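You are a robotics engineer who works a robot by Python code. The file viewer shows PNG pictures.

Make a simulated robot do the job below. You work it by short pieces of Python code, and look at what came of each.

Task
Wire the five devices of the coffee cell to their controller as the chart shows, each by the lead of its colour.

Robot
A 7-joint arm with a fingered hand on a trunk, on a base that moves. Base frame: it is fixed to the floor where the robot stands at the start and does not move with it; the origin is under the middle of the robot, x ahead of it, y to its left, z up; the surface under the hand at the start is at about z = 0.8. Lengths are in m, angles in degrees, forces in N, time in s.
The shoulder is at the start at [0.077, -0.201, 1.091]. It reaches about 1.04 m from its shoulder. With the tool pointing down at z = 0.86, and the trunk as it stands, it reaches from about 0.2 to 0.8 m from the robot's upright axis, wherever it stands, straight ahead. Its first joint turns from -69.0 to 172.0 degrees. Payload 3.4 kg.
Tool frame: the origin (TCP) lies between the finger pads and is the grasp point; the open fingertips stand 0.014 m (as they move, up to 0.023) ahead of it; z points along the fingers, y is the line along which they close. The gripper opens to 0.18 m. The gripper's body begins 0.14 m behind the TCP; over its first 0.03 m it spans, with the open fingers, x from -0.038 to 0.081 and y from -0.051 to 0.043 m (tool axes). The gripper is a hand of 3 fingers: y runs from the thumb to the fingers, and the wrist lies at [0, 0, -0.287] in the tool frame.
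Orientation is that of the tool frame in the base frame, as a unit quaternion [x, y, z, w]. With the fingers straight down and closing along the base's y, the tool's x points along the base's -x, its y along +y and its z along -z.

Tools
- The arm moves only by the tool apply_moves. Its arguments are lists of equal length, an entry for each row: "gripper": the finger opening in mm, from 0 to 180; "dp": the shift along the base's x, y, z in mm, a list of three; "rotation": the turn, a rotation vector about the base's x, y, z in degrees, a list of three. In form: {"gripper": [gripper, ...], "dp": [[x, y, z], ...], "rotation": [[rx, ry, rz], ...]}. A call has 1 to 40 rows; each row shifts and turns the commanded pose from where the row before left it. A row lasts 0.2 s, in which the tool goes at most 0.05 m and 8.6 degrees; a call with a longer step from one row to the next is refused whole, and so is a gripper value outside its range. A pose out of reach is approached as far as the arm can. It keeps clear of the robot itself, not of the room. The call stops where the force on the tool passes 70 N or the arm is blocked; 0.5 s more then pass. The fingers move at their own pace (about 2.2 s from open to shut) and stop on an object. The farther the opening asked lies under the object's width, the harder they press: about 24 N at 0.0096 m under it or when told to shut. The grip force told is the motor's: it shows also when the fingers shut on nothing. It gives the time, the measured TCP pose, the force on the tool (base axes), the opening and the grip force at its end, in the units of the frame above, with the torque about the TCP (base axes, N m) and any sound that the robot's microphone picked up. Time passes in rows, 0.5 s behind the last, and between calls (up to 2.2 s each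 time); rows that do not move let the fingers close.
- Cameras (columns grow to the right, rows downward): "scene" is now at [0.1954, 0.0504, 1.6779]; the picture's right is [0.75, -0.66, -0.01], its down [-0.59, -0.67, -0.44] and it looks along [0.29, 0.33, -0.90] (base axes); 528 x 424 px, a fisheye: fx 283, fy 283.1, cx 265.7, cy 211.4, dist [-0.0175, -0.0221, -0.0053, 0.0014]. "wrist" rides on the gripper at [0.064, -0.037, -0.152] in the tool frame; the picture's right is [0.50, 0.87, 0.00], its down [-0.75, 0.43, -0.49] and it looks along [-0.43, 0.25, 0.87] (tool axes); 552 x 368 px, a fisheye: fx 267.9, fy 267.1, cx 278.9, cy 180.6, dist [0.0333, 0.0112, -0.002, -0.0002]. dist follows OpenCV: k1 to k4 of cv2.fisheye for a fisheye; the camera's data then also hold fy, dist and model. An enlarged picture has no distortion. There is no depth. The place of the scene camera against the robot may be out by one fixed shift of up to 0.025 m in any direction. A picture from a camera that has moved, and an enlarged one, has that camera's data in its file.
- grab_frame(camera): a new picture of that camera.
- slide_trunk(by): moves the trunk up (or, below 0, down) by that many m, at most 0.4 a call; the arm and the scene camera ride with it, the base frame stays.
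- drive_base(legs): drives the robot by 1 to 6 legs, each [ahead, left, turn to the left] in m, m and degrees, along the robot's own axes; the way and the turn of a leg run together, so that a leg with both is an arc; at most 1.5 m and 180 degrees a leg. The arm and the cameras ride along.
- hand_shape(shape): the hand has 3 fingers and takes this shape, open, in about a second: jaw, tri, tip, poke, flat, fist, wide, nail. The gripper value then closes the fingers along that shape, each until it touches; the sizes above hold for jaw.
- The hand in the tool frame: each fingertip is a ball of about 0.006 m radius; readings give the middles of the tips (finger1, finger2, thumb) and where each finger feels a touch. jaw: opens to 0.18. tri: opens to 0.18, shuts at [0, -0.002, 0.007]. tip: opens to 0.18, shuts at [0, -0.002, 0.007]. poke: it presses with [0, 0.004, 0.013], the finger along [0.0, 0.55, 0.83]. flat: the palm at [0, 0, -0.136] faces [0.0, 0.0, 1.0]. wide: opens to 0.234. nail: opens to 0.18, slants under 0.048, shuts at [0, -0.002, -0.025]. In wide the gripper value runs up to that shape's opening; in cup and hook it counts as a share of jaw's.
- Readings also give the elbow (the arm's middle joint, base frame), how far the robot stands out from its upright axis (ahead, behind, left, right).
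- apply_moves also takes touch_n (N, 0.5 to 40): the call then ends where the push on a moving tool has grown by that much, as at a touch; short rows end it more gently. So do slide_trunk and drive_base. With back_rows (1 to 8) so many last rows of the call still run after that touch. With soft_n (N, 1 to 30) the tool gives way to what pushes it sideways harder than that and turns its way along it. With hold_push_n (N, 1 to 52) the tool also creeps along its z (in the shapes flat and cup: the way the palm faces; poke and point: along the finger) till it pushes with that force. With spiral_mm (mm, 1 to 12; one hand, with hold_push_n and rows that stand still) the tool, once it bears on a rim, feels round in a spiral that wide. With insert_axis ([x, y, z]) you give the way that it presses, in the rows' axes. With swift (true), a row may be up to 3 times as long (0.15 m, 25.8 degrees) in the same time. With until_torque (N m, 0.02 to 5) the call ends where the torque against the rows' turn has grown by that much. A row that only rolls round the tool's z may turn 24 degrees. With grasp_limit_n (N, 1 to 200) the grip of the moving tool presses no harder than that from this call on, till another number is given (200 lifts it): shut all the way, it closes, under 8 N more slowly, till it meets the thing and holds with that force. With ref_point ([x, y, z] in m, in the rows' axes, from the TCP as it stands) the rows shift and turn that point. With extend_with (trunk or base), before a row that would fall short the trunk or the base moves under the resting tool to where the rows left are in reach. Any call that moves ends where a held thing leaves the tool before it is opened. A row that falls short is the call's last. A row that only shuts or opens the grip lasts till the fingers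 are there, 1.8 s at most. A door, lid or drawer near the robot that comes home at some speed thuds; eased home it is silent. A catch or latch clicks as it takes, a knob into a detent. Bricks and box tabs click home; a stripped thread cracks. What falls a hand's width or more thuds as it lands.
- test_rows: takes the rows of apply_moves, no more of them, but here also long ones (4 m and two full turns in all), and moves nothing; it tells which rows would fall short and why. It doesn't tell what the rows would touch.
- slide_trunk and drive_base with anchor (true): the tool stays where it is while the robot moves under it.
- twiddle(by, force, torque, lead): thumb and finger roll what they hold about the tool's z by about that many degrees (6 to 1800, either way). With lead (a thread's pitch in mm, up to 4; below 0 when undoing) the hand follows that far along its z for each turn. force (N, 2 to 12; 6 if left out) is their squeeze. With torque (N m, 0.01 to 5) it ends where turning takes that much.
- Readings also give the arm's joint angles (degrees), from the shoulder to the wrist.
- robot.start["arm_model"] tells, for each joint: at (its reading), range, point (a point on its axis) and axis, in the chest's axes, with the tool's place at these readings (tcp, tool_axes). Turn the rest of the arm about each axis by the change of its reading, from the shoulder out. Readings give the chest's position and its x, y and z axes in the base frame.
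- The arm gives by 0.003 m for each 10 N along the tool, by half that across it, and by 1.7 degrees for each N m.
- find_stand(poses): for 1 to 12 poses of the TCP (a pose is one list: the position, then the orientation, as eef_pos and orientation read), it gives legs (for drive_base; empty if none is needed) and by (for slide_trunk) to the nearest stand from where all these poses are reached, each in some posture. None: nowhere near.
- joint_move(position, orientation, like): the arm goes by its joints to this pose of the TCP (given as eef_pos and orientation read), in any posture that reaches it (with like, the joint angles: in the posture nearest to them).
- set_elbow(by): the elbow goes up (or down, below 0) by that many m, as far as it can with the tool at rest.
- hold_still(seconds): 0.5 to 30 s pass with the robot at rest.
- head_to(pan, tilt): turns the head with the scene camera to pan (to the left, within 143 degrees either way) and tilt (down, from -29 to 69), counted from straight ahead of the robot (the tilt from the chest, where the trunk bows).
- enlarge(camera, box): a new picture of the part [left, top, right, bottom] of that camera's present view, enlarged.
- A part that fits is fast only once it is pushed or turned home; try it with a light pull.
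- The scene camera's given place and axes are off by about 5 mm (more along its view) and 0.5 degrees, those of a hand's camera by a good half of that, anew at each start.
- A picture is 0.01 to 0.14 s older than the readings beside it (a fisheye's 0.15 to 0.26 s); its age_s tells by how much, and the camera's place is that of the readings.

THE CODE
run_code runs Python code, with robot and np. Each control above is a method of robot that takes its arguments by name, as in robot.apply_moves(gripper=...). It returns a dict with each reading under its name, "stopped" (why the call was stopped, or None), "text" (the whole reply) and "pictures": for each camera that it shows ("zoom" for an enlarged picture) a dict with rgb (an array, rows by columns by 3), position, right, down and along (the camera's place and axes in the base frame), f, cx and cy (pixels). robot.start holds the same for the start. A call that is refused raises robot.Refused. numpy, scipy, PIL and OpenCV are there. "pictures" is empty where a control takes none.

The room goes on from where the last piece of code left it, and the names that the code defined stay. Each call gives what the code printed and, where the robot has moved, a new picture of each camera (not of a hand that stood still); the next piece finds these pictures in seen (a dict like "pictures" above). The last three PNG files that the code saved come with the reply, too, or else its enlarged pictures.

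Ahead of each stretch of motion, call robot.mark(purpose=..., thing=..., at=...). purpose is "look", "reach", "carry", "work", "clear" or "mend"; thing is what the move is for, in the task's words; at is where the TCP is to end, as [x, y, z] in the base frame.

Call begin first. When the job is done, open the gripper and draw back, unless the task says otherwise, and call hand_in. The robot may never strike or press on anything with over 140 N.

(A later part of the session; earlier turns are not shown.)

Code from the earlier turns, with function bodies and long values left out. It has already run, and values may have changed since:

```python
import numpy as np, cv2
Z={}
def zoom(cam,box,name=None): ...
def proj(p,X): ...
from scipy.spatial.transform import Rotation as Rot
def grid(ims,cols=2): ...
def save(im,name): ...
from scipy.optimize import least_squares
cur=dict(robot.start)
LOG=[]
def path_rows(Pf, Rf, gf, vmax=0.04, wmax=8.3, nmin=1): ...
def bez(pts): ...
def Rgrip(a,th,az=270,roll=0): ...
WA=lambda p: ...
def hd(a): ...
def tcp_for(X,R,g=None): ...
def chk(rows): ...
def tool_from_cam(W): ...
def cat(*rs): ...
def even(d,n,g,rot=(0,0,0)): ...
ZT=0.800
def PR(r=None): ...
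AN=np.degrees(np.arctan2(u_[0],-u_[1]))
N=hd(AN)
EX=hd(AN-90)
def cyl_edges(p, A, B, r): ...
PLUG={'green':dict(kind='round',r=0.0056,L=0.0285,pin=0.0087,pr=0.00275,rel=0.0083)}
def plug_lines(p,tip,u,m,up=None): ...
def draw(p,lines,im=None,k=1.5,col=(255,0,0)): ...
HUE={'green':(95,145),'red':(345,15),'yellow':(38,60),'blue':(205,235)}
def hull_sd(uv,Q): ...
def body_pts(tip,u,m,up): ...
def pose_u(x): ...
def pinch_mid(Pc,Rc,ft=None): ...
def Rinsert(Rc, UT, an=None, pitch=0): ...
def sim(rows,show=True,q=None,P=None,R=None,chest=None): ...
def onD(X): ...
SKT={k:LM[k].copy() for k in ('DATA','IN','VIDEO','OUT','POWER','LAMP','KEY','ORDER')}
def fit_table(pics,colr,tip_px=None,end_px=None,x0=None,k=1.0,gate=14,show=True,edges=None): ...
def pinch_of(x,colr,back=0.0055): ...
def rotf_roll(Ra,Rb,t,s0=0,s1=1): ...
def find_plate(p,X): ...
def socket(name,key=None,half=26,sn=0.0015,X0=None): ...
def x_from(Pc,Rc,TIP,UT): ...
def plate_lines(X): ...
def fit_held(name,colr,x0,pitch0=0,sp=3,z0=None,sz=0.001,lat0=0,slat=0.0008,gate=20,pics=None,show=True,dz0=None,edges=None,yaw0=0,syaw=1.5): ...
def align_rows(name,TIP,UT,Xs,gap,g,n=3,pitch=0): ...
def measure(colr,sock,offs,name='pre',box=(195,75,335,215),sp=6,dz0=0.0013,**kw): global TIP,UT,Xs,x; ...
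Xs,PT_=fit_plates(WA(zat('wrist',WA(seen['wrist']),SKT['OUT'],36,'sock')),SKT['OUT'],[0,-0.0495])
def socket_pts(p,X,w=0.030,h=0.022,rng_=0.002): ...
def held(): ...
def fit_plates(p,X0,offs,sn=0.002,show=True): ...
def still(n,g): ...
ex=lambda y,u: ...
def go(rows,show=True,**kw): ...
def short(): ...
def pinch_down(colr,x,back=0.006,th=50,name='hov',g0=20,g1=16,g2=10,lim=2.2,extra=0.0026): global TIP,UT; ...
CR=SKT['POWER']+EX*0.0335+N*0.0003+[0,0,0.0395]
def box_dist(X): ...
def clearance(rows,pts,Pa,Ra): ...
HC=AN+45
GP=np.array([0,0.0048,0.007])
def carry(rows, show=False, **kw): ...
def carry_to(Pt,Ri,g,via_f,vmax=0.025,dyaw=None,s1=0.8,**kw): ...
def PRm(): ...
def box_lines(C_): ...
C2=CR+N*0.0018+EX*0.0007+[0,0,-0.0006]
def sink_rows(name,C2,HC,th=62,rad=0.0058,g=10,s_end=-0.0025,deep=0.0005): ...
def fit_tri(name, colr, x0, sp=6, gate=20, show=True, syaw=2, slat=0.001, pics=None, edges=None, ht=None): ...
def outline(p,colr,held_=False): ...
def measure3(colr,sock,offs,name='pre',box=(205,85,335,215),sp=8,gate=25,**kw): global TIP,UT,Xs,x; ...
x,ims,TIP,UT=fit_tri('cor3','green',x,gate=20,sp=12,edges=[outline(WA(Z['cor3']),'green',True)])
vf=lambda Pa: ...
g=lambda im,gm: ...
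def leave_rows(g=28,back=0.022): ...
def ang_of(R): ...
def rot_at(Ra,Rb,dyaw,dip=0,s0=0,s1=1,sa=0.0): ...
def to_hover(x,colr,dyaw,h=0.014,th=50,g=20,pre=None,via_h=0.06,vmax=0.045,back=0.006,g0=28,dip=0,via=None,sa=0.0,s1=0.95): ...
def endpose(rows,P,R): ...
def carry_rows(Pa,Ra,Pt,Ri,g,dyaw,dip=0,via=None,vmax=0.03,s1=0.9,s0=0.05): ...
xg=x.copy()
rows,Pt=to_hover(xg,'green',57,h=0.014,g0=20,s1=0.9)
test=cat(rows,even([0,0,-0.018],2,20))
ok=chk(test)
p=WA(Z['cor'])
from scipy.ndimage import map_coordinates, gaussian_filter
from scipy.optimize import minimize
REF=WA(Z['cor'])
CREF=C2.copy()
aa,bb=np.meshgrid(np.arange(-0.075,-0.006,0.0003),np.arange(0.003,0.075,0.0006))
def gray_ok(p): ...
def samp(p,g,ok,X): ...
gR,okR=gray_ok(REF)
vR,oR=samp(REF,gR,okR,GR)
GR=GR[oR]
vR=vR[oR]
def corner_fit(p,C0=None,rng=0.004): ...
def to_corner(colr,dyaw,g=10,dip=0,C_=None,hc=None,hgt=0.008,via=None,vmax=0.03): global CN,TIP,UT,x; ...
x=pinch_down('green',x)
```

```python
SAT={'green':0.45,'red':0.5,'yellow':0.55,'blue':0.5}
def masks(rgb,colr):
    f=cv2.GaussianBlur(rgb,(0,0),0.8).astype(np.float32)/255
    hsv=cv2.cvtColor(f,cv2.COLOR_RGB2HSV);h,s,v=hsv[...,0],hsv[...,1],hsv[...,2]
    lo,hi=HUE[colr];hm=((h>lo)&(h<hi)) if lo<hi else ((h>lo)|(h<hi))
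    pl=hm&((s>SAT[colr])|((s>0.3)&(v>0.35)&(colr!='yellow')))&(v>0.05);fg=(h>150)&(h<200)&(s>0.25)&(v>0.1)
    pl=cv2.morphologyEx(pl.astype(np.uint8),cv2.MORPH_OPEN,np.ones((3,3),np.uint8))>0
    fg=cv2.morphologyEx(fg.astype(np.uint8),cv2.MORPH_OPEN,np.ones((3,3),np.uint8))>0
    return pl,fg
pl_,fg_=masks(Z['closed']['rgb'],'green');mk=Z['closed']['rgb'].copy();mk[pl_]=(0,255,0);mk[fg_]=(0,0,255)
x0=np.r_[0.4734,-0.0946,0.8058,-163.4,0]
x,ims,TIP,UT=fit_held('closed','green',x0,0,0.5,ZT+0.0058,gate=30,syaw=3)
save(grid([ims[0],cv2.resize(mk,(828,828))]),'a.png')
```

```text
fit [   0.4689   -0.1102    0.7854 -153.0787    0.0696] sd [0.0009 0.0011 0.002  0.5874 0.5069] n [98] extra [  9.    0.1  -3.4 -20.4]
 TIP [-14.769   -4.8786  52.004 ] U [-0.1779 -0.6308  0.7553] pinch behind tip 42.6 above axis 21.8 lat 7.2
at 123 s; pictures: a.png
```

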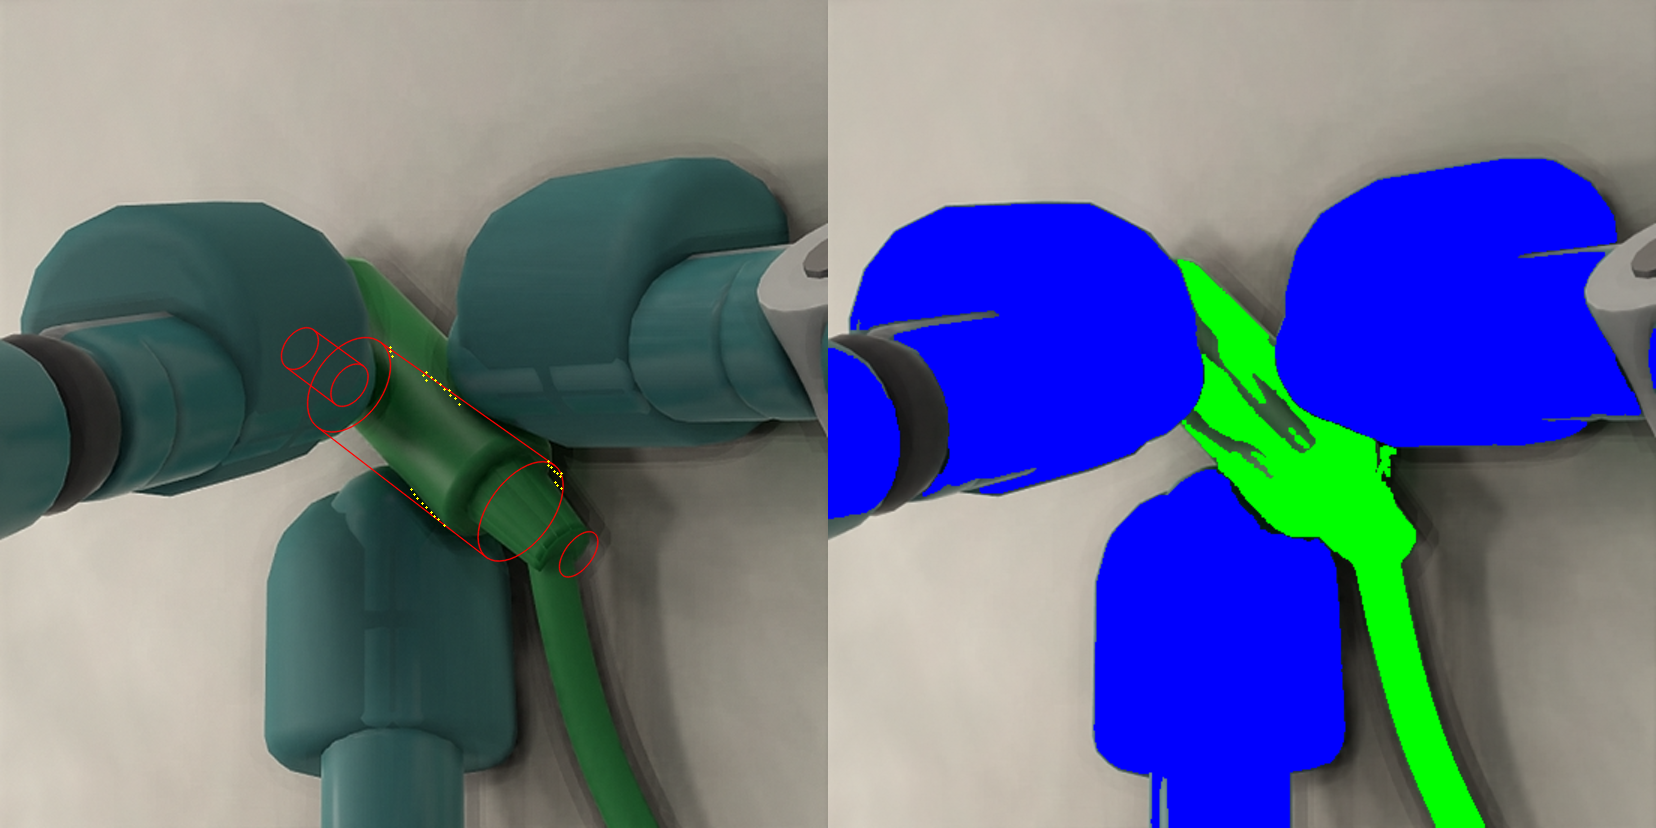

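```python
from scipy.ndimage import binary_fill_holes
def masks(rgb,colr):
    f=cv2.GaussianBlur(rgb,(0,0),0.8).astype(np.float32)/255
    hsv=cv2.cvtColor(f,cv2.COLOR_RGB2HSV);h,s,v=hsv[...,0],hsv[...,1],hsv[...,2]
    lo,hi=HUE[colr];hm=((h>lo)&(h<hi)) if lo<hi else ((h>lo)|(h<hi))
    pl=hm&(s>(0.27 if colr!='yellow' else 0.45))&(s*v>0.05);fg=(h>150)&(h<200)&(s>0.25)&(v>0.08)
    pl=cv2.morphologyEx(pl.astype(np.uint8),cv2.MORPH_OPEN,np.ones((3,3),np.uint8))
    pl=cv2.morphologyEx(pl,cv2.MORPH_CLOSE,np.ones((5,5),np.uint8))>0
    n,lab,st,_=cv2.connectedComponentsWithStats((~pl).astype(np.uint8),connectivity=4)
    for i in range(1,n):
        if st[i,4]<1500: pl[lab==i]=True
    fg=cv2.morphologyEx(fg.astype(np.uint8),cv2.MORPH_OPEN,np.ones((3,3),np.uint8))>0
    return pl,fg
def rob(r): return np.sign(r)*np.sqrt(2*np.log1p(r*r/2))
def fitplug(pics,colr,x0,extra=None,gate=10,edges=None,name='a.png',show=True,sig=1.5):
    m=PLUG[colr];x=np.array(x0,float);E=edges or [outline(p,colr) for p in pics]
    for gt,sg in ((gate,max(sig,gate/5)),(gate/2,sig*1.3),(3,sig)):
        u,up=pose_u(x);S=[]
        for p,Q in zip(pics,E):
            sd=hull_sd(proj(p,body_pts(x[:3],u,m,up)),Q) if len(Q) else np.zeros(0)
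            B=x[:3]-u*(m['pin']+m['L'])
            rel=hull_sd(proj(p,np.concatenate(cyl_edges(p,B+u*0.0005,B-u*m['rel'],0.0045)[2:])),Q) if len(Q) else np.zeros(0)
            S.append(Q[(np.abs(sd)<gt)&(rel>0)] if len(Q) else Q)
        def res(y):
            u,up=pose_u(y);o=[]
            for p,Q in zip(pics,S):
                if len(Q): o+=list(rob((hull_sd(proj(p,body_pts(y[:3],u,m,up)),Q)+0.5)/sg)*min(1,np.sqrt(25/len(Q))))
            return np.array(o+list(extra(y,u) if extra else [])+list((y[:3]-np.array(x0[:3]))/0.01))
        s=least_squares(res,x,x_scale=[.001]*3+[1]*(len(x)-3));x=s.x
    cov=np.linalg.pinv(s.jac.T@s.jac);u,up=pose_u(x)
    ims=[]
    for p,Q in zip(pics,S):
        im=draw(p,plug_lines(p,x[:3],u,m,up))
        for q in Q[::3]: cv2.circle(im,(int((q[0]+.5)*1.5),int((q[1]+.5)*1.5)),1,(255,255,0),-1)
        ims.append(im)
    if show: print('fit',x,'sd',np.sqrt(np.diag(cov)),'n',[len(q) for q in S],'extra',np.round(extra(x,u),1) if extra else '')
    return x,ims
pl_,fg_=masks(Z['closed']['rgb'],'green');mk=Z['closed']['rgb'].copy();mk[pl_]=(0,255,0);mk[fg_]=(0,0,255)
x,ims,TIP,UT=fit_held('closed','green',x0,0,0.5,ZT+0.0058,gate=30,syaw=3,edges=[outline(WA(Z['closed']),'green',True)])
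save(grid([ims[0],cv2.resize(mk,(828,828))]),'a.png')
```

```text
fit [   0.4731   -0.0924    0.8055 -162.8758    0.0905] sd [0.0004 0.0004 0.0007 0.4602 0.4822] n [157] extra [-1.5  0.2 -0.2 -0.3]
 TIP [  0.9845 -14.5412  31.9802] U [-0.0079 -0.642   0.7667] pinch behind tip 31.4 above axis 1.6 lat -1.2
at 123 s; pictures: a.png
```

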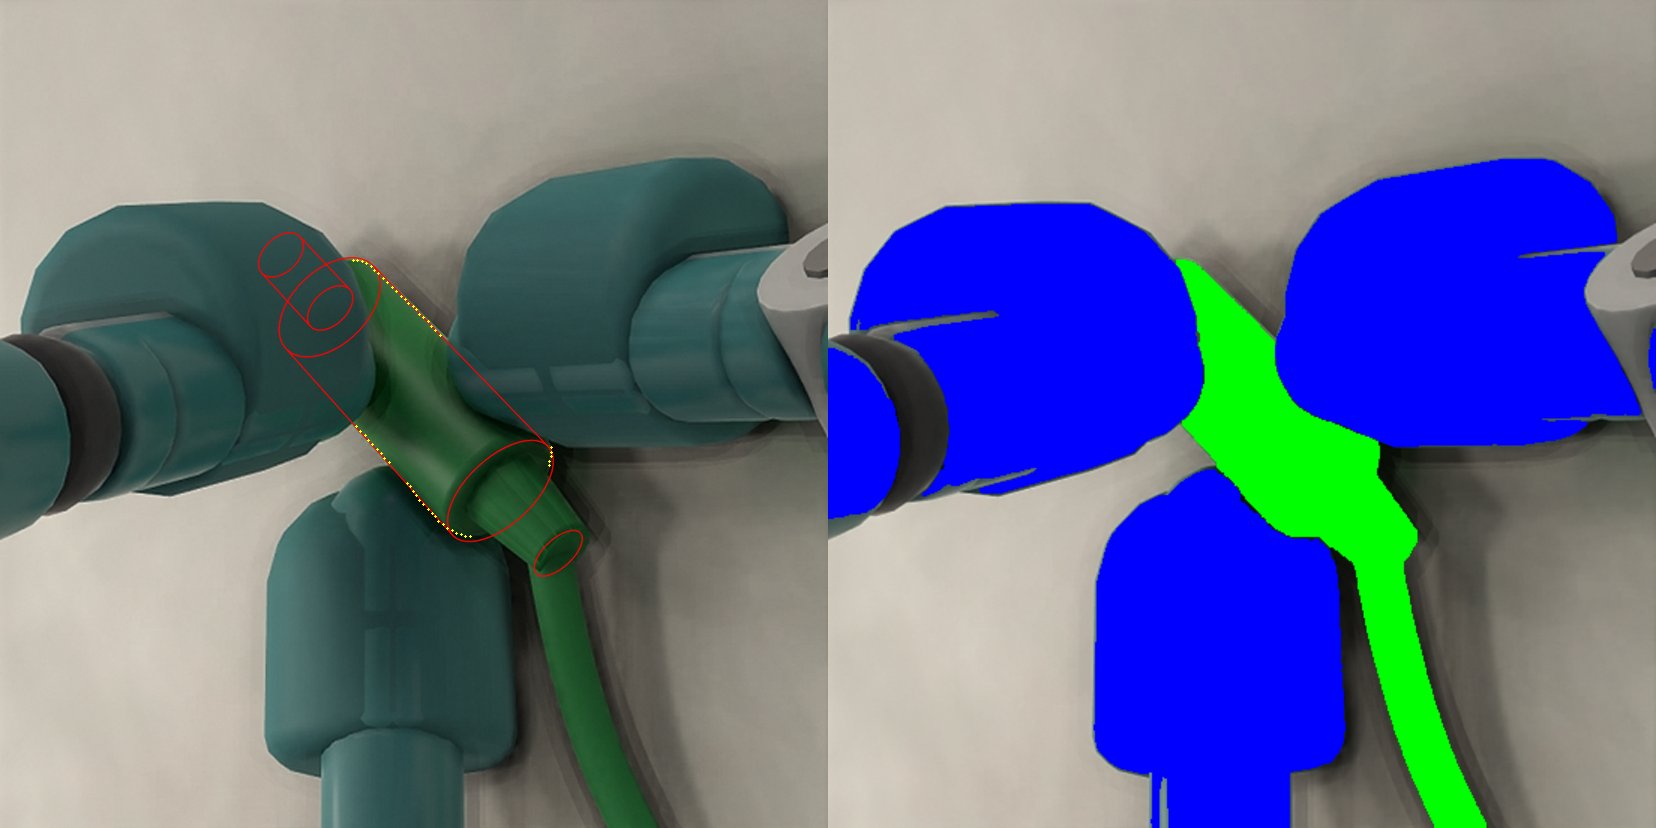

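```python
def fit_held(name,colr,x0,pitch0=0,sp=3,z0=None,sz=0.001,lat0=0,slat=0.0008,gate=20,pics=None,show=True,dz0=None,edges=None,yaw0=0,syaw=1.5):
    p=WA(Z[name]);Pc,Rc=tool_from_cam(Z[name]);M,pl=pinch_mid(Pc,Rc)
    pl=Rc.apply([1,0,0]);M=M-pl*((M-Pc)@pl)
    def ex(y,u):
        d=M-y[:3];d=d-u*(d@u)
        return [(d@pl-lat0)/slat,(y[4]-pitch0)/sp,(np.degrees(u@pl)-yaw0)/syaw]+([(y[2]-z0)/sz] if z0 else [])+([(d[2]-dz0)/0.001] if dz0 is not None else [])+([y[5]/2] if len(y)>5 else [])
    x,ims=fitplug([p]+(pics or []),colr,x0,ex,gate=gate,show=show,edges=edges or [outline(p,colr,True)]+[outline(q,colr) for q in (pics or [])])
    u,up=pose_u(x);d=M-x[:3];ut=Rc.inv().apply(u)
    if show: print(' TIP',Rc.inv().apply(x[:3]-Pc)*1000,'rel lean',round(np.degrees(np.arctan2(ut[2],-ut[1])),1),'pinch behind tip',round(-(d@u)*1000,1),'above axis',round((d-u*(d@u))[2]*1000,1),'lat',round((d-u*(d@u))@pl*1000,1))
    return x,ims,Rc.inv().apply(x[:3]-Pc),ut
def trace(rows,pts,P=None,R=None):
    if P is None: P,R=PRm()
    out=[]
    for d,r_ in zip(rows['dp'],rows['rotation']):
        P=P+np.array(d)/1000;R=Rot.from_rotvec(np.radians(r_))*R;out.append(P+R.apply(pts))
    return np.array(out)
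via=lambda Pa,Pt:[Pa+[0,0,0.06],Pt-hd(HC-25)*0.10+[0,0,0.03]]
Pa,Ra=PRm();R1,_=Rinsert(Ra,UT,HC);ax=TIP+UT*((GP-TIP)@UT);Pt=C2-hd(HC)*0.002+[0,0,0.0138]-R1.apply(ax)
rows=path_rows(bez([Pa,*via(Pa,Pt),Pt]),rot_at(Ra,R1,-146,0,0.02,0.85),lambda s:10,0.03)
T_=trace(rows,TIP[None])[:,0];print(np.round(np.c_[(T_-C2)@N,(T_-C2)@EX,T_[:,2]-C2[2]]*1000)[-9:])
s=to_corner('green',-146,via=via);print(s)
```

```text
[[-127.   16.   15.]
 [-105.   10.   18.]
 [ -83.    6.   20.]
 [ -62.    2.   21.]
 [ -41.   -2.   22.]
 [ -20.   -6.   21.]
 [   1.  -14.   19.]
 [  14.  -18.   16.]
 [  21.  -21.   14.]]
24 rows: every row is in reach
 t 128.2 P [0.7773, 0.0501, 0.9041] F [-0.6, -0.3, -0.5] open 0.0123 grip 2.2 tips [[10.2, 5.3, 7.2], [-10.4, 3.9, 7.3], [-0.2, -9.7, 6.4]] ['touch: [[0.0057, 0.0052, 0.007], [-0.0053, 0.0056, 0.0078], -]'] 
[126.7, 27.7, -137.0, 86.7, -28.5, 12.5, -37.8]
fit [ 0.801   0.0731  0.8945 48.0952  2.2374] sd [0.0003 0.0006 0.0009 0.7647 1.6002] n [110] extra [-1.9  0.4  1.6  0.2]
 TIP [  2.8014 -15.5369  31.6526] rel lean 47.7 pinch behind tip 31.7 above axis 1.5 lat -1.5
corner shift right,fwd,up [0.19 0.25 0.67] corr 0.982
ok
at 128 s; pictures: scene, wrist, a.png
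```

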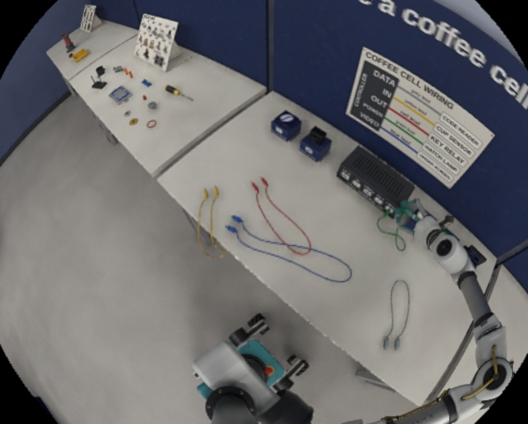

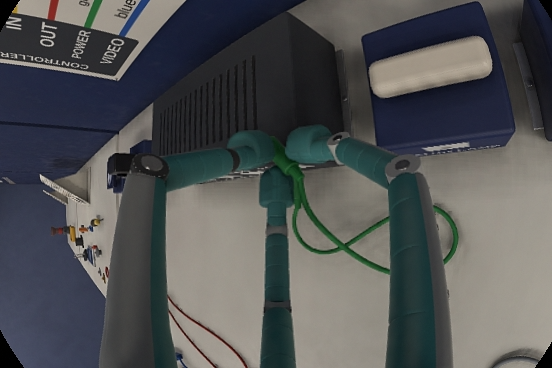

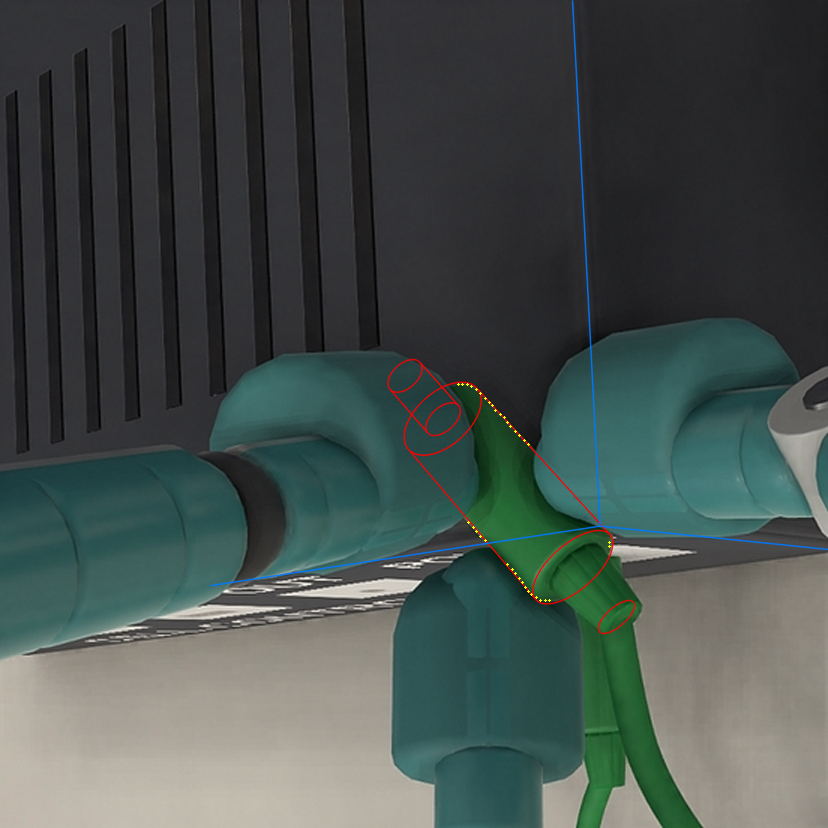

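```python
rows=sink_rows('cor',CN,HC)
robot.mark(purpose="work",thing="green plug: deepen the grip on the controller's corner",at=list(endpose(rows,*PRm())[0]))
go(rows,False);short()
Z['cor2n']=zoom('wrist',[215,100,335,220]);save(grid([cv2.resize(Z['cor2n']['rgb'],(700,700)),cv2.resize(Z['cor2']['rgb'],(700,700))]),'a.png')
print([ (l['clock'],l['eef_pos'],l['fingertips'],l.get('touch'),l['opening']) for l in LOG if 95<l.get('clock',0)<100])
```

```text
step1 [ 2.9458  2.0999 -5.5823] step2 [-2.4359 -3.8984 -7.5425]
 t 130.0 P [0.7788, 0.0462, 0.892] F [0.8, 0.0, 2.2] open 0.0124 grip 2.3 tips [[10.9, 4.0, 6.1], [-9.8, 2.5, 7.1], [0.0, -10.5, 6.9]] ['touch: [[0.0066, 0.0038, 0.0064], [-0.005, 0.0032, 0.0069], [-0.0007, -0.0056, 0.0103]]'] 
[(96.0, [0.7768, 0.0472, 0.8901], [[0.0114, 0.0053, 0.0076], [-0.0114, 0.0055, 0.0065], [-0.0007, -0.0119, 0.0063]], [[0.0047, 0.0049, 0.0057], [-0.0056, 0.003, 0.006], [-0.0008, -0.0068, 0.0095]], 0.0126), (97.1, [0.7768, 0.0474, 0.89], [[0.0099, 0.0045, 0.0061], [-0.0097, 0.0034, 0.0068], [-0.0004, -0.0103, 0.0058]], [[0.0061, 0.0031, 0.0057], [-0.0065, 0.0028, 0.0064], [-0.0001, -0.0071, 0.008]], 0.0132), (97.9, [0.7753, 0.0435, 0.8953], [[0.0099, 0.0045, 0.0061], [-0.0097, 0.0034, 0.0068], [0.0006, -0.0095, 0.006]], [[0.0058, 0.0029, 0.006], [-0.0061, 0.0031, 0.0057], [0.0004, -0.0055, 0.0071]], 0.0142)]
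at 130 s; pictures: scene, wrist, a.png
```

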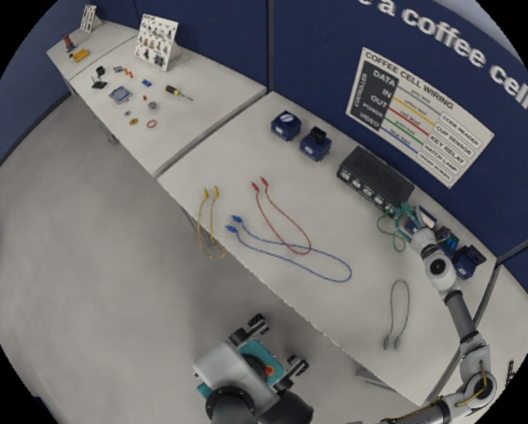

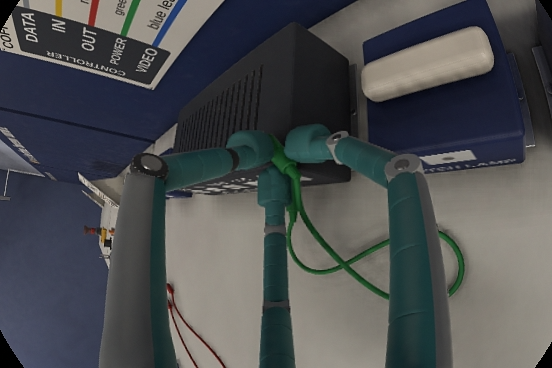

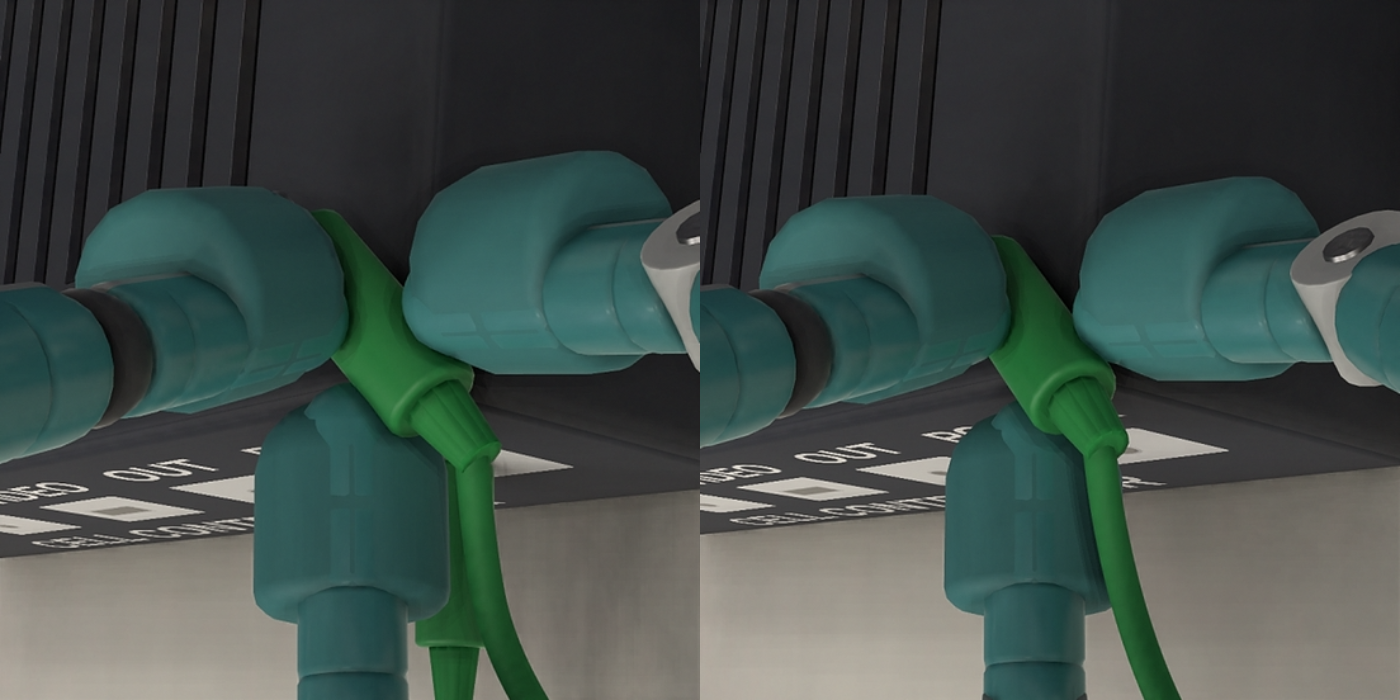

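```python
Pc,Rc=tool_from_cam(Z['cor2n']);x0=x_from(Pc,Rc,TIP,UT);x0[4]=0;x0[:3]=CN+hd(HC)*0.029+[0,0,0.0058]
xa,ims,Ta,Ua=fit_tri('cor2n','green',x0,8,25,edges=[outline(WA(Z['cor2n']),'green',True)])
xb,ims2,Tb,Ub=fit_tri('cor2','green',x0,8,25,edges=[outline(WA(Z['cor2']),'green',True)])
save(grid([ims[0],ims2[0]]),'a.png')
```

```text
fit [ 0.8037  0.0702  0.8933 46.294  14.2685] sd [0.0004 0.0008 0.0007 0.9694 1.6041] n [132] extra [-1.5  1.8  1.7 -0.7]
 TIP [  4.5291 -17.8478  29.6901] rel lean 47.8 fingers behind tip 31.5 above axis -0.1
fit [ 0.8004  0.0725  0.8879 49.6012  1.1751] sd [0.0004 0.0009 0.0008 0.8147 1.3006] n [148] extra [-0.7  0.1  0.3 -1.2]
 TIP [  2.1712 -14.4315  32.0262] rel lean 60.7 fingers behind tip 30.9 above axis -3.0
at 130 s; pictures: a.png
```

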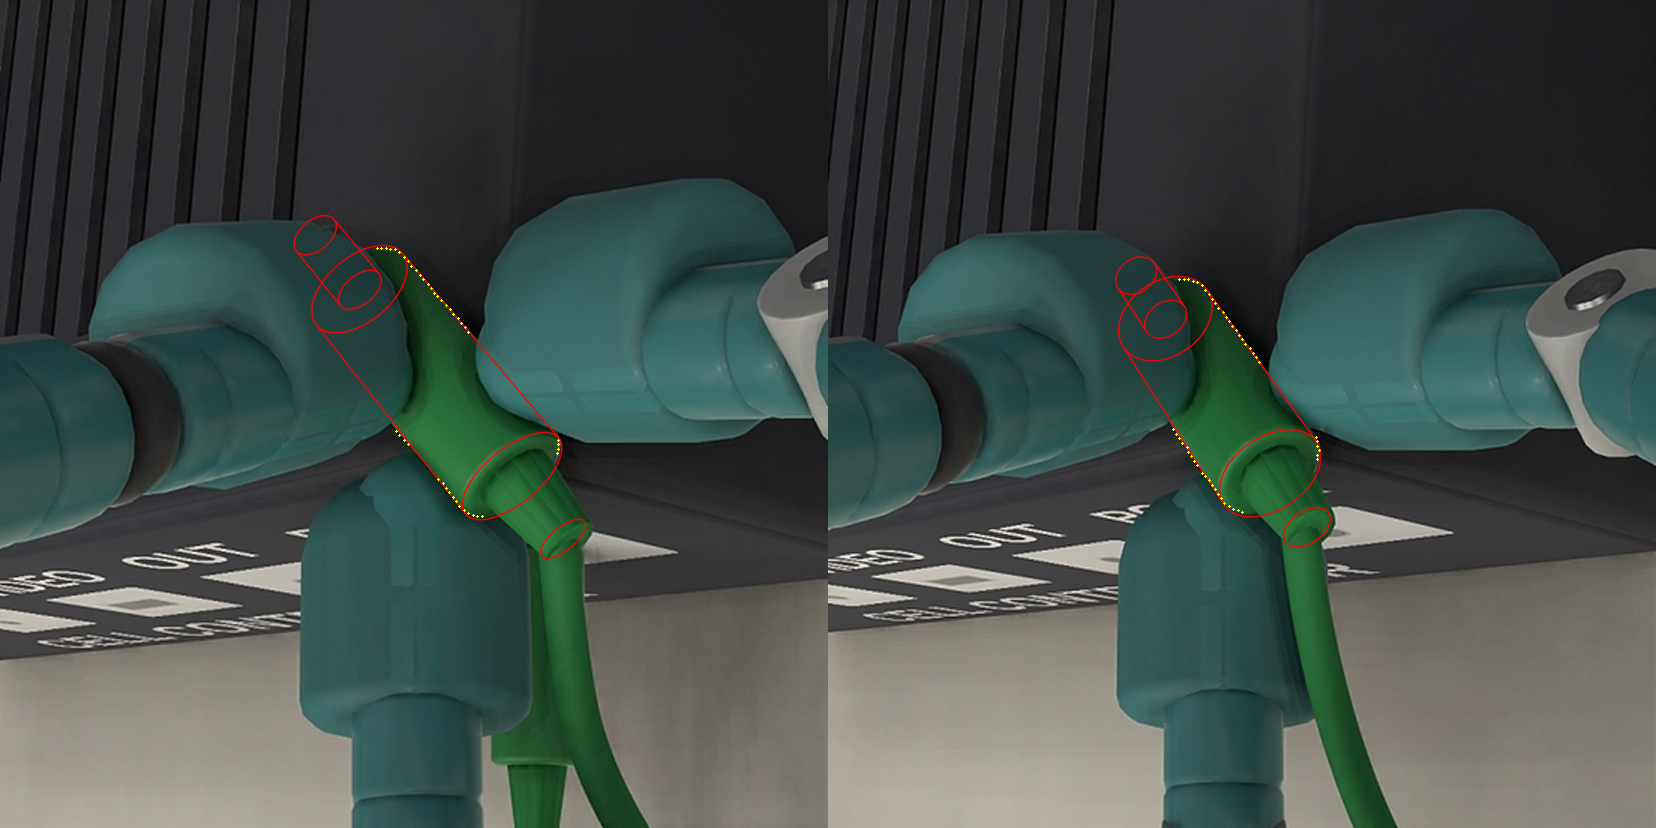

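```python
go(cat(even(hd(HC)*0.0018+[0,0,-0.0016],1,10),still(1,10)),False);short()
def chk_tri(name,colr,x0,box=(215,100,335,220),sp=10):
    global TIP,UT,x
    Z[name]=zoom('wrist',box)
    x,ims,TIP,UT=fit_tri(name,colr,x0,sp,25,edges=[outline(WA(Z[name]),colr,True)]);save(ims[0],'a.png')
    return np.degrees(np.arctan2(UT[2],-UT[1]))
xa[4]=8
rl=chk_tri('cor3n','green',xa)
if rl>54:
    go(still(2,6),False,grasp_limit_n=8);short();rl=chk_tri('cor4n','green',x)
```

```text
t 131.0 P [0.7798, 0.0452, 0.8895] F [-0.5, 0.5, 2.1] open 0.0124 grip 2.6 tips [[11.4, 4.7, 7.1], [-10.3, 3.3, 6.6], [0.1, -11.9, 7.0]] ['touch: [[0.0063, 0.0029, 0.0054], [-0.0049, 0.0028, 0.0069], [-0.001, -0.0086, 0.0093]]'] 
fit [ 0.8039  0.0721  0.8866 47.68    0.474 ] sd [0.0004 0.0009 0.0007 0.7604 1.0912] n [157] extra [-1.5 -0.8  1.1 -0.7]
 TIP [  3.7974 -14.5305  31.8744] rel lean 61.6 fingers behind tip 31.0 above axis -4.4
 t 131.7 P [0.7796, 0.0454, 0.8894] F [0.2, 0.1, 2.5] open 0.0133 grip 8.2 tips [[9.6, 4.9, 5.3], [-9.5, 2.9, 6.1], [0.4, -10.9, 5.5]] ['mean force: [0.27, 0.17, 2.22]', 'touch: [[0.0052, 0.0028, 0.0062], [-0.0049, 0.0022, 0.0061], [-0.0004, -0.0082, 0.0085]]'] 
fit [ 0.8038  0.0725  0.8859 46.807   0.2109] sd [0.0004 0.0009 0.0007 0.7689 1.0403] n [134] extra [-1.2 -0.   1.5 -0.5]
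 TIP [  3.8056 -14.1484  32.2701] rel lean 61.8 fingers behind tip 32.1 above axis -3.4
at 132 s; pictures: scene, wrist, a.png
```

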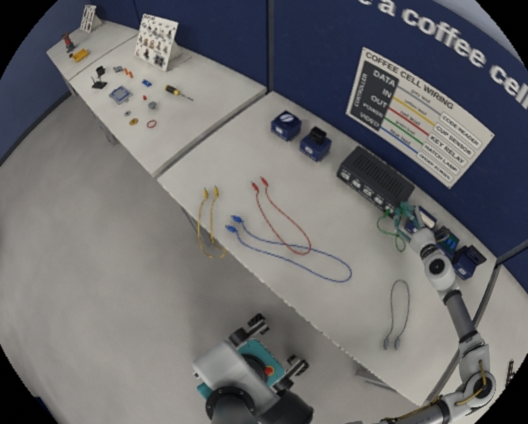

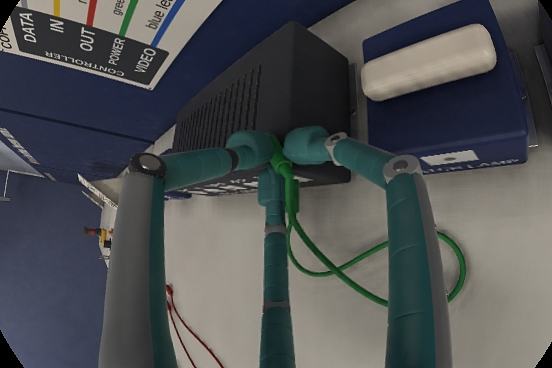

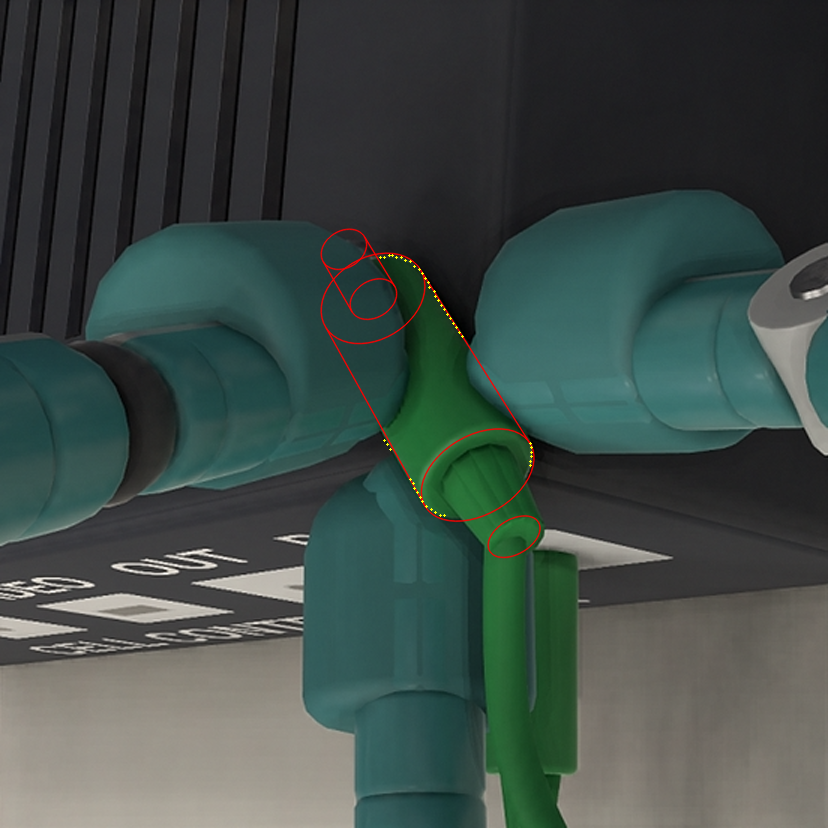

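```python
def predicted(TIP,UT,rl):
    # the plug settles in the three-finger grip: it pivots about the fingers to this lean
    r0=np.degrees(np.arctan2(UT[2],-UT[1]));piv=TIP-UT*0.029
    Rr=Rot.from_euler('x',-(rl-r0),degrees=True);u=Rr.apply(UT)
    return piv+u*0.029,u
def to_socket(colr,X,g=6,rl=68,gap=0.012,via=None,vmax=0.03,dry=False,thing=None,s0=0.12,s1=0.85,dyaw=None,dip=0):
    global TIP,UT
    Pa,Ra=PRm();T1,U1=predicted(TIP,UT,rl) if rl else (TIP,UT)
    a0=ang_of(Ra)[0];Rr=Rgrip(a0,ang_of(Ra)[1]);Ri,_=Rinsert(Rr,U1);Pt=X-N*gap-Ri.apply(T1)
    up=even(np.array([0,0,0.007])-hd(a0)*0.004,1,g);Pb=Pa+np.array(up['dp'][0])/1000
    vv=via(Pb,Pt) if via else [Pb-hd(a0)*0.05+[0,0,0.01],Pb-N*0.07+[0,0,0.01]+EX*((Pt-Pb)@EX)*0.5,Pt-N*0.05]
    rows=cat(up,path_rows(bez([Pb,*vv,Pt]),rot_at(Ra,Ri,AN-a0 if dyaw is None else dyaw,dip,s0,s1),lambda s:g,vmax),still(1,g))
    T_=trace(rows,TIP[None])[:,0]
    ok=chk(rows)
    if dry: print(np.round(np.c_[(T_-C2)@N,(T_-C2)@EX,T_[:,2]-C2[2]]*1000));sim(rows);return rows
    if not ok: return 'reach'
    robot.mark(purpose="carry",thing=thing or f"{colr} plug",at=list(Pt))
    s=carry(rows);short()
    if s=='false':
        Pa,Ra=PRm();rows=cat(path_rows(bez([Pa,Pa-N*0.03+[0,0,0.01],Pt-N*0.05,Pt]),rot_at(Ra,Ri,AN-ang_of(Ra)[0],0,0,s1),lambda s:g,vmax),still(1,g));s=carry(rows);short()
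    TIP,UT=T1,U1;print(cur['joint angles']);return s
r_=to_socket('green',SKT['LAMP'],dry=True);print(SKT['LAMP'],(SKT['LAMP']-C2)@N,(SKT['LAMP']-C2)@EX)
```

```text
12 rows: every row is in reach
[[ 22. -15.  13.]
 [ 17. -10.  14.]
 [  6.  -1.  16.]
 [ -6.  12.  17.]
 [-21.  29.  14.]
 [-33.  46.   6.]
 [-41.  63.  -7.]
 [-41.  79. -20.]
 [-35.  90. -30.]
 [-23.  93. -35.]
 [-16.  94. -35.]
 [-16.  94. -35.]]
err 0.0 max step [ 8.  3. 11.  9. 11. 15.  8.] 
 min [ 103.   35. -147.   90.  -36.  -69.  -65.] 
 max [ 129.   40. -123.  123.   -3.    3.  -40.] 
 end [ 103.   38. -126.  118.   -4.  -66.  -65.]
[ 0.7873 -0.0427  0.8423] -0.003894882791558304 0.09376967764187175
at 132 s; pictures: scene, wrist
```

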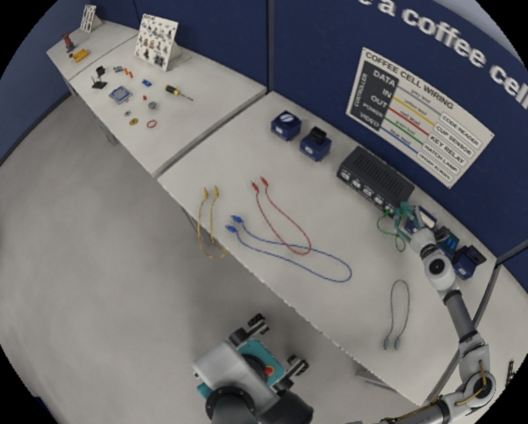

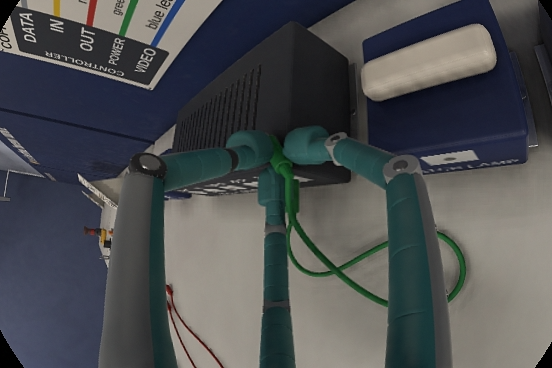

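```python
s=to_socket('green',SKT['LAMP'],thing='green plug to HATCH LAMP',vmax=0.025);print(s)
d=measure3('green','LAMP',[0],name='pre')
```

```text
12 rows: every row is in reach
 t 134.4 P [0.7405, -0.044, 0.8428] F [0.0, -0.6, -0.7] open 0.0133 grip 8.1 tips [[9.6, 4.9, 5.3], [-10.1, 1.9, 5.7], [0.3, -9.9, 5.7]] ['touch: [[0.0062, 0.0022, 0.0061], [-0.0056, 0.0011, 0.0063], [0.0004, -0.0061, 0.0072]]'] 
[106.2, 36.1, -129.2, 118.5, -2.9, -67.0, -62.3]
ok
fit [ 0.7752 -0.041   0.8392  7.2364 -3.077 ] sd [0.001  0.0005 0.0007 0.7101 0.8791] n [102] extra [-0.7 -0.4  0.7 -0.4]
 TIP [ 2.221  -9.5848 35.3603] rel lean 70.9 fingers behind tip 32.5 above axis -2.5
socket [ 0.7888 -0.0434  0.8415] n 0.7804 spacing 1.0 rot [ 0.01 -0.   -0.07] pts [[15, 0, 14, 12]] med mm 0.007
to go: fwd,right,up [13.34  3.83  2.31] yaw err 1.5 pitch -3.1
at 134 s; pictures: scene, wrist, a.png
```

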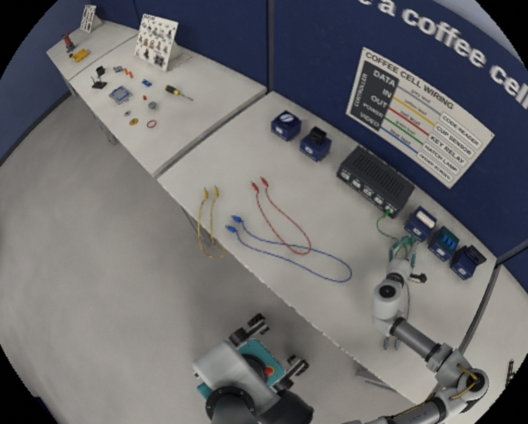

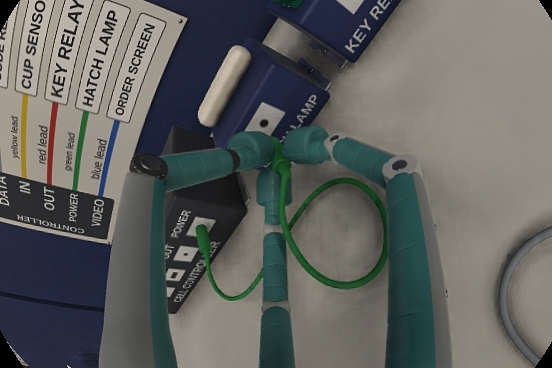

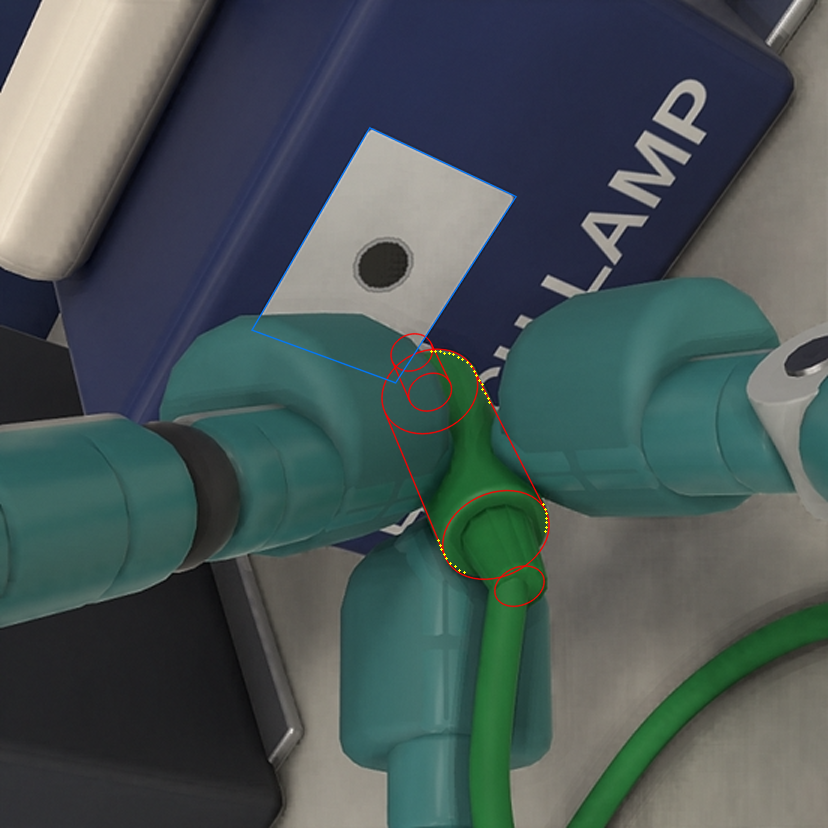

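```python
rows=align_rows('pre',TIP,UT,Xs,0.004,6,n=2)
robot.mark(purpose="carry",thing="green plug to HATCH LAMP",at=list(endpose(rows,*PRm())[0]))
go(cat(rows,still(1,6)),False);short()
d=measure3('green','LAMP',[0],name='pre2')
```

```text
t 135.3 P [0.7494, -0.0472, 0.8441] F [-0.4, -0.4, 0.1] open 0.0132 grip 8.0 tips [[9.6, 3.0, 6.1], [-9.5, 2.0, 6.0], [0.3, -9.9, 5.7]] ['touch: [[0.0056, 0.0027, 0.006], [-0.0049, 0.0007, 0.0059], [-0.0002, -0.0065, 0.0072]]'] 
fit [ 0.7864 -0.0435  0.8417  6.1488  0.8797] sd [0.001  0.0005 0.0006 0.6978 0.9003] n [100] extra [-0.6  0.1  0.6 -0.4]
 TIP [ 2.2321 -9.8152 35.2453] rel lean 70.4 fingers behind tip 31.7 above axis -1.8
socket [ 0.7926 -0.044   0.8411] n 0.7841 spacing 1.0 rot [ 0.02  0.02 -0.02] pts [[15, 0, 9, 8]] med mm 0.003
to go: fwd,right,up [ 6.08  1.1  -0.57] yaw err 0.4 pitch 0.9
at 135 s; pictures: scene, wrist, a.png
```

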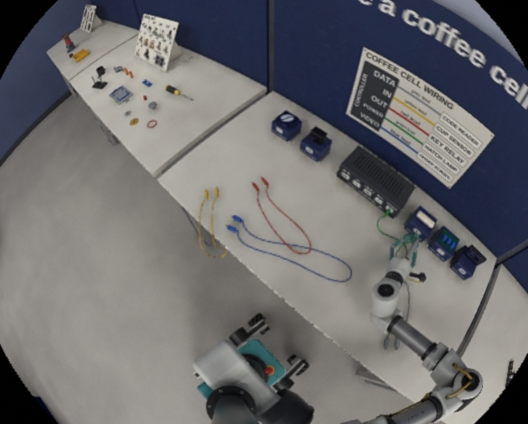

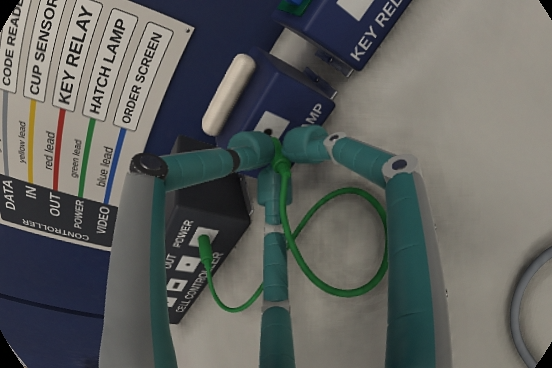

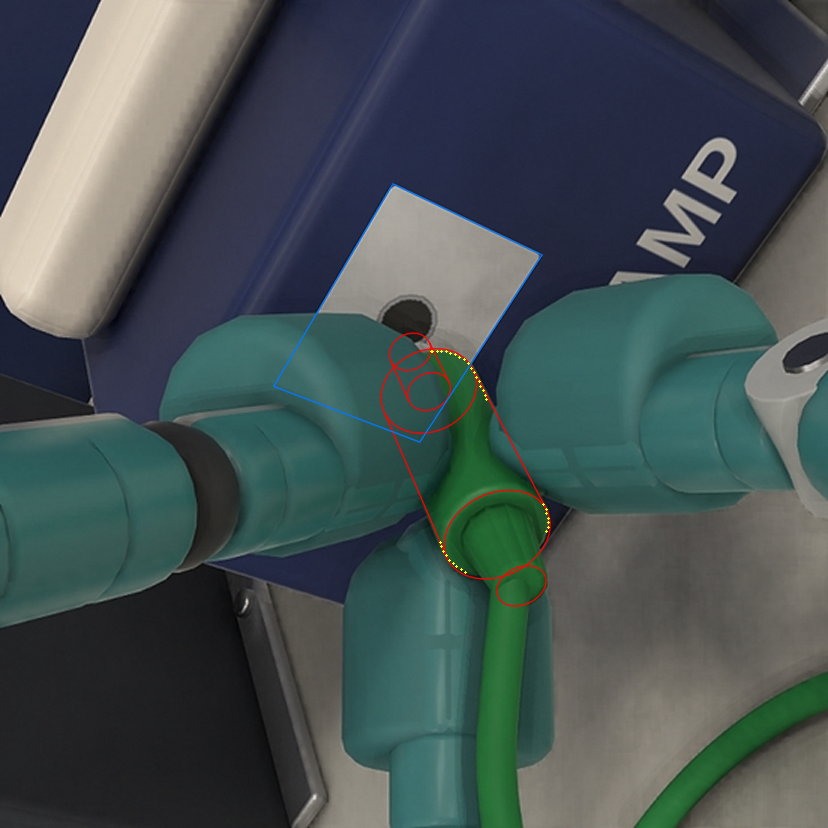

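```python
Pa,_=PRm();robot.mark(purpose="work",thing="green plug into HATCH LAMP",at=list(Pa+N*0.014))
go(cat(even(N*0.002+EX*0.0008+[0,0,-0.0004],1,6),even(N*0.014,7,6)),False,touch_n=4);short()
print('travel',(PRm()[0]-Pa)@N*1000)
d=measure3('green','LAMP',[0],name='in1')
```

```text
t 137.4 P [0.7598, -0.0453, 0.8438] F [-0.6, 0.2, 1.0] open 0.0113 grip 7.5 tips [[9.6, 4.7, 6.6], [-9.8, 1.1, 5.6], [0.2, -9.0, 6.4]] ['touch: [[0.0054, 0.0024, 0.0059], [-0.0055, 0.0009, 0.0064], [-0.0004, -0.0049, 0.0072]]'] stopped in row 8: the force on the tool changed by as much as was asked; the commanded pose now lies on the row's line, as far along as the tool got
travel 9.865816221551592
fit [ 0.7949 -0.0433  0.8406  7.2044 -1.6928] sd [0.0011 0.0005 0.0006 0.6923 0.8783] n [94] extra [-0.6 -0.3  0.1 -0.6]
 TIP [ 1.5118 -7.6613 35.2105] rel lean 73.1 fingers behind tip 30.9 above axis -1.6
socket [ 0.7877 -0.0458  0.8428] n 0.779 spacing 1.0 rot [-0.03 -0.02 -0.  ] pts [[14, 0, 5, 0]] med mm 0.005
to go: fwd,right,up [-7.46  1.73  2.28] yaw err 1.4 pitch -1.7
at 137 s; pictures: scene, wrist, a.png
```

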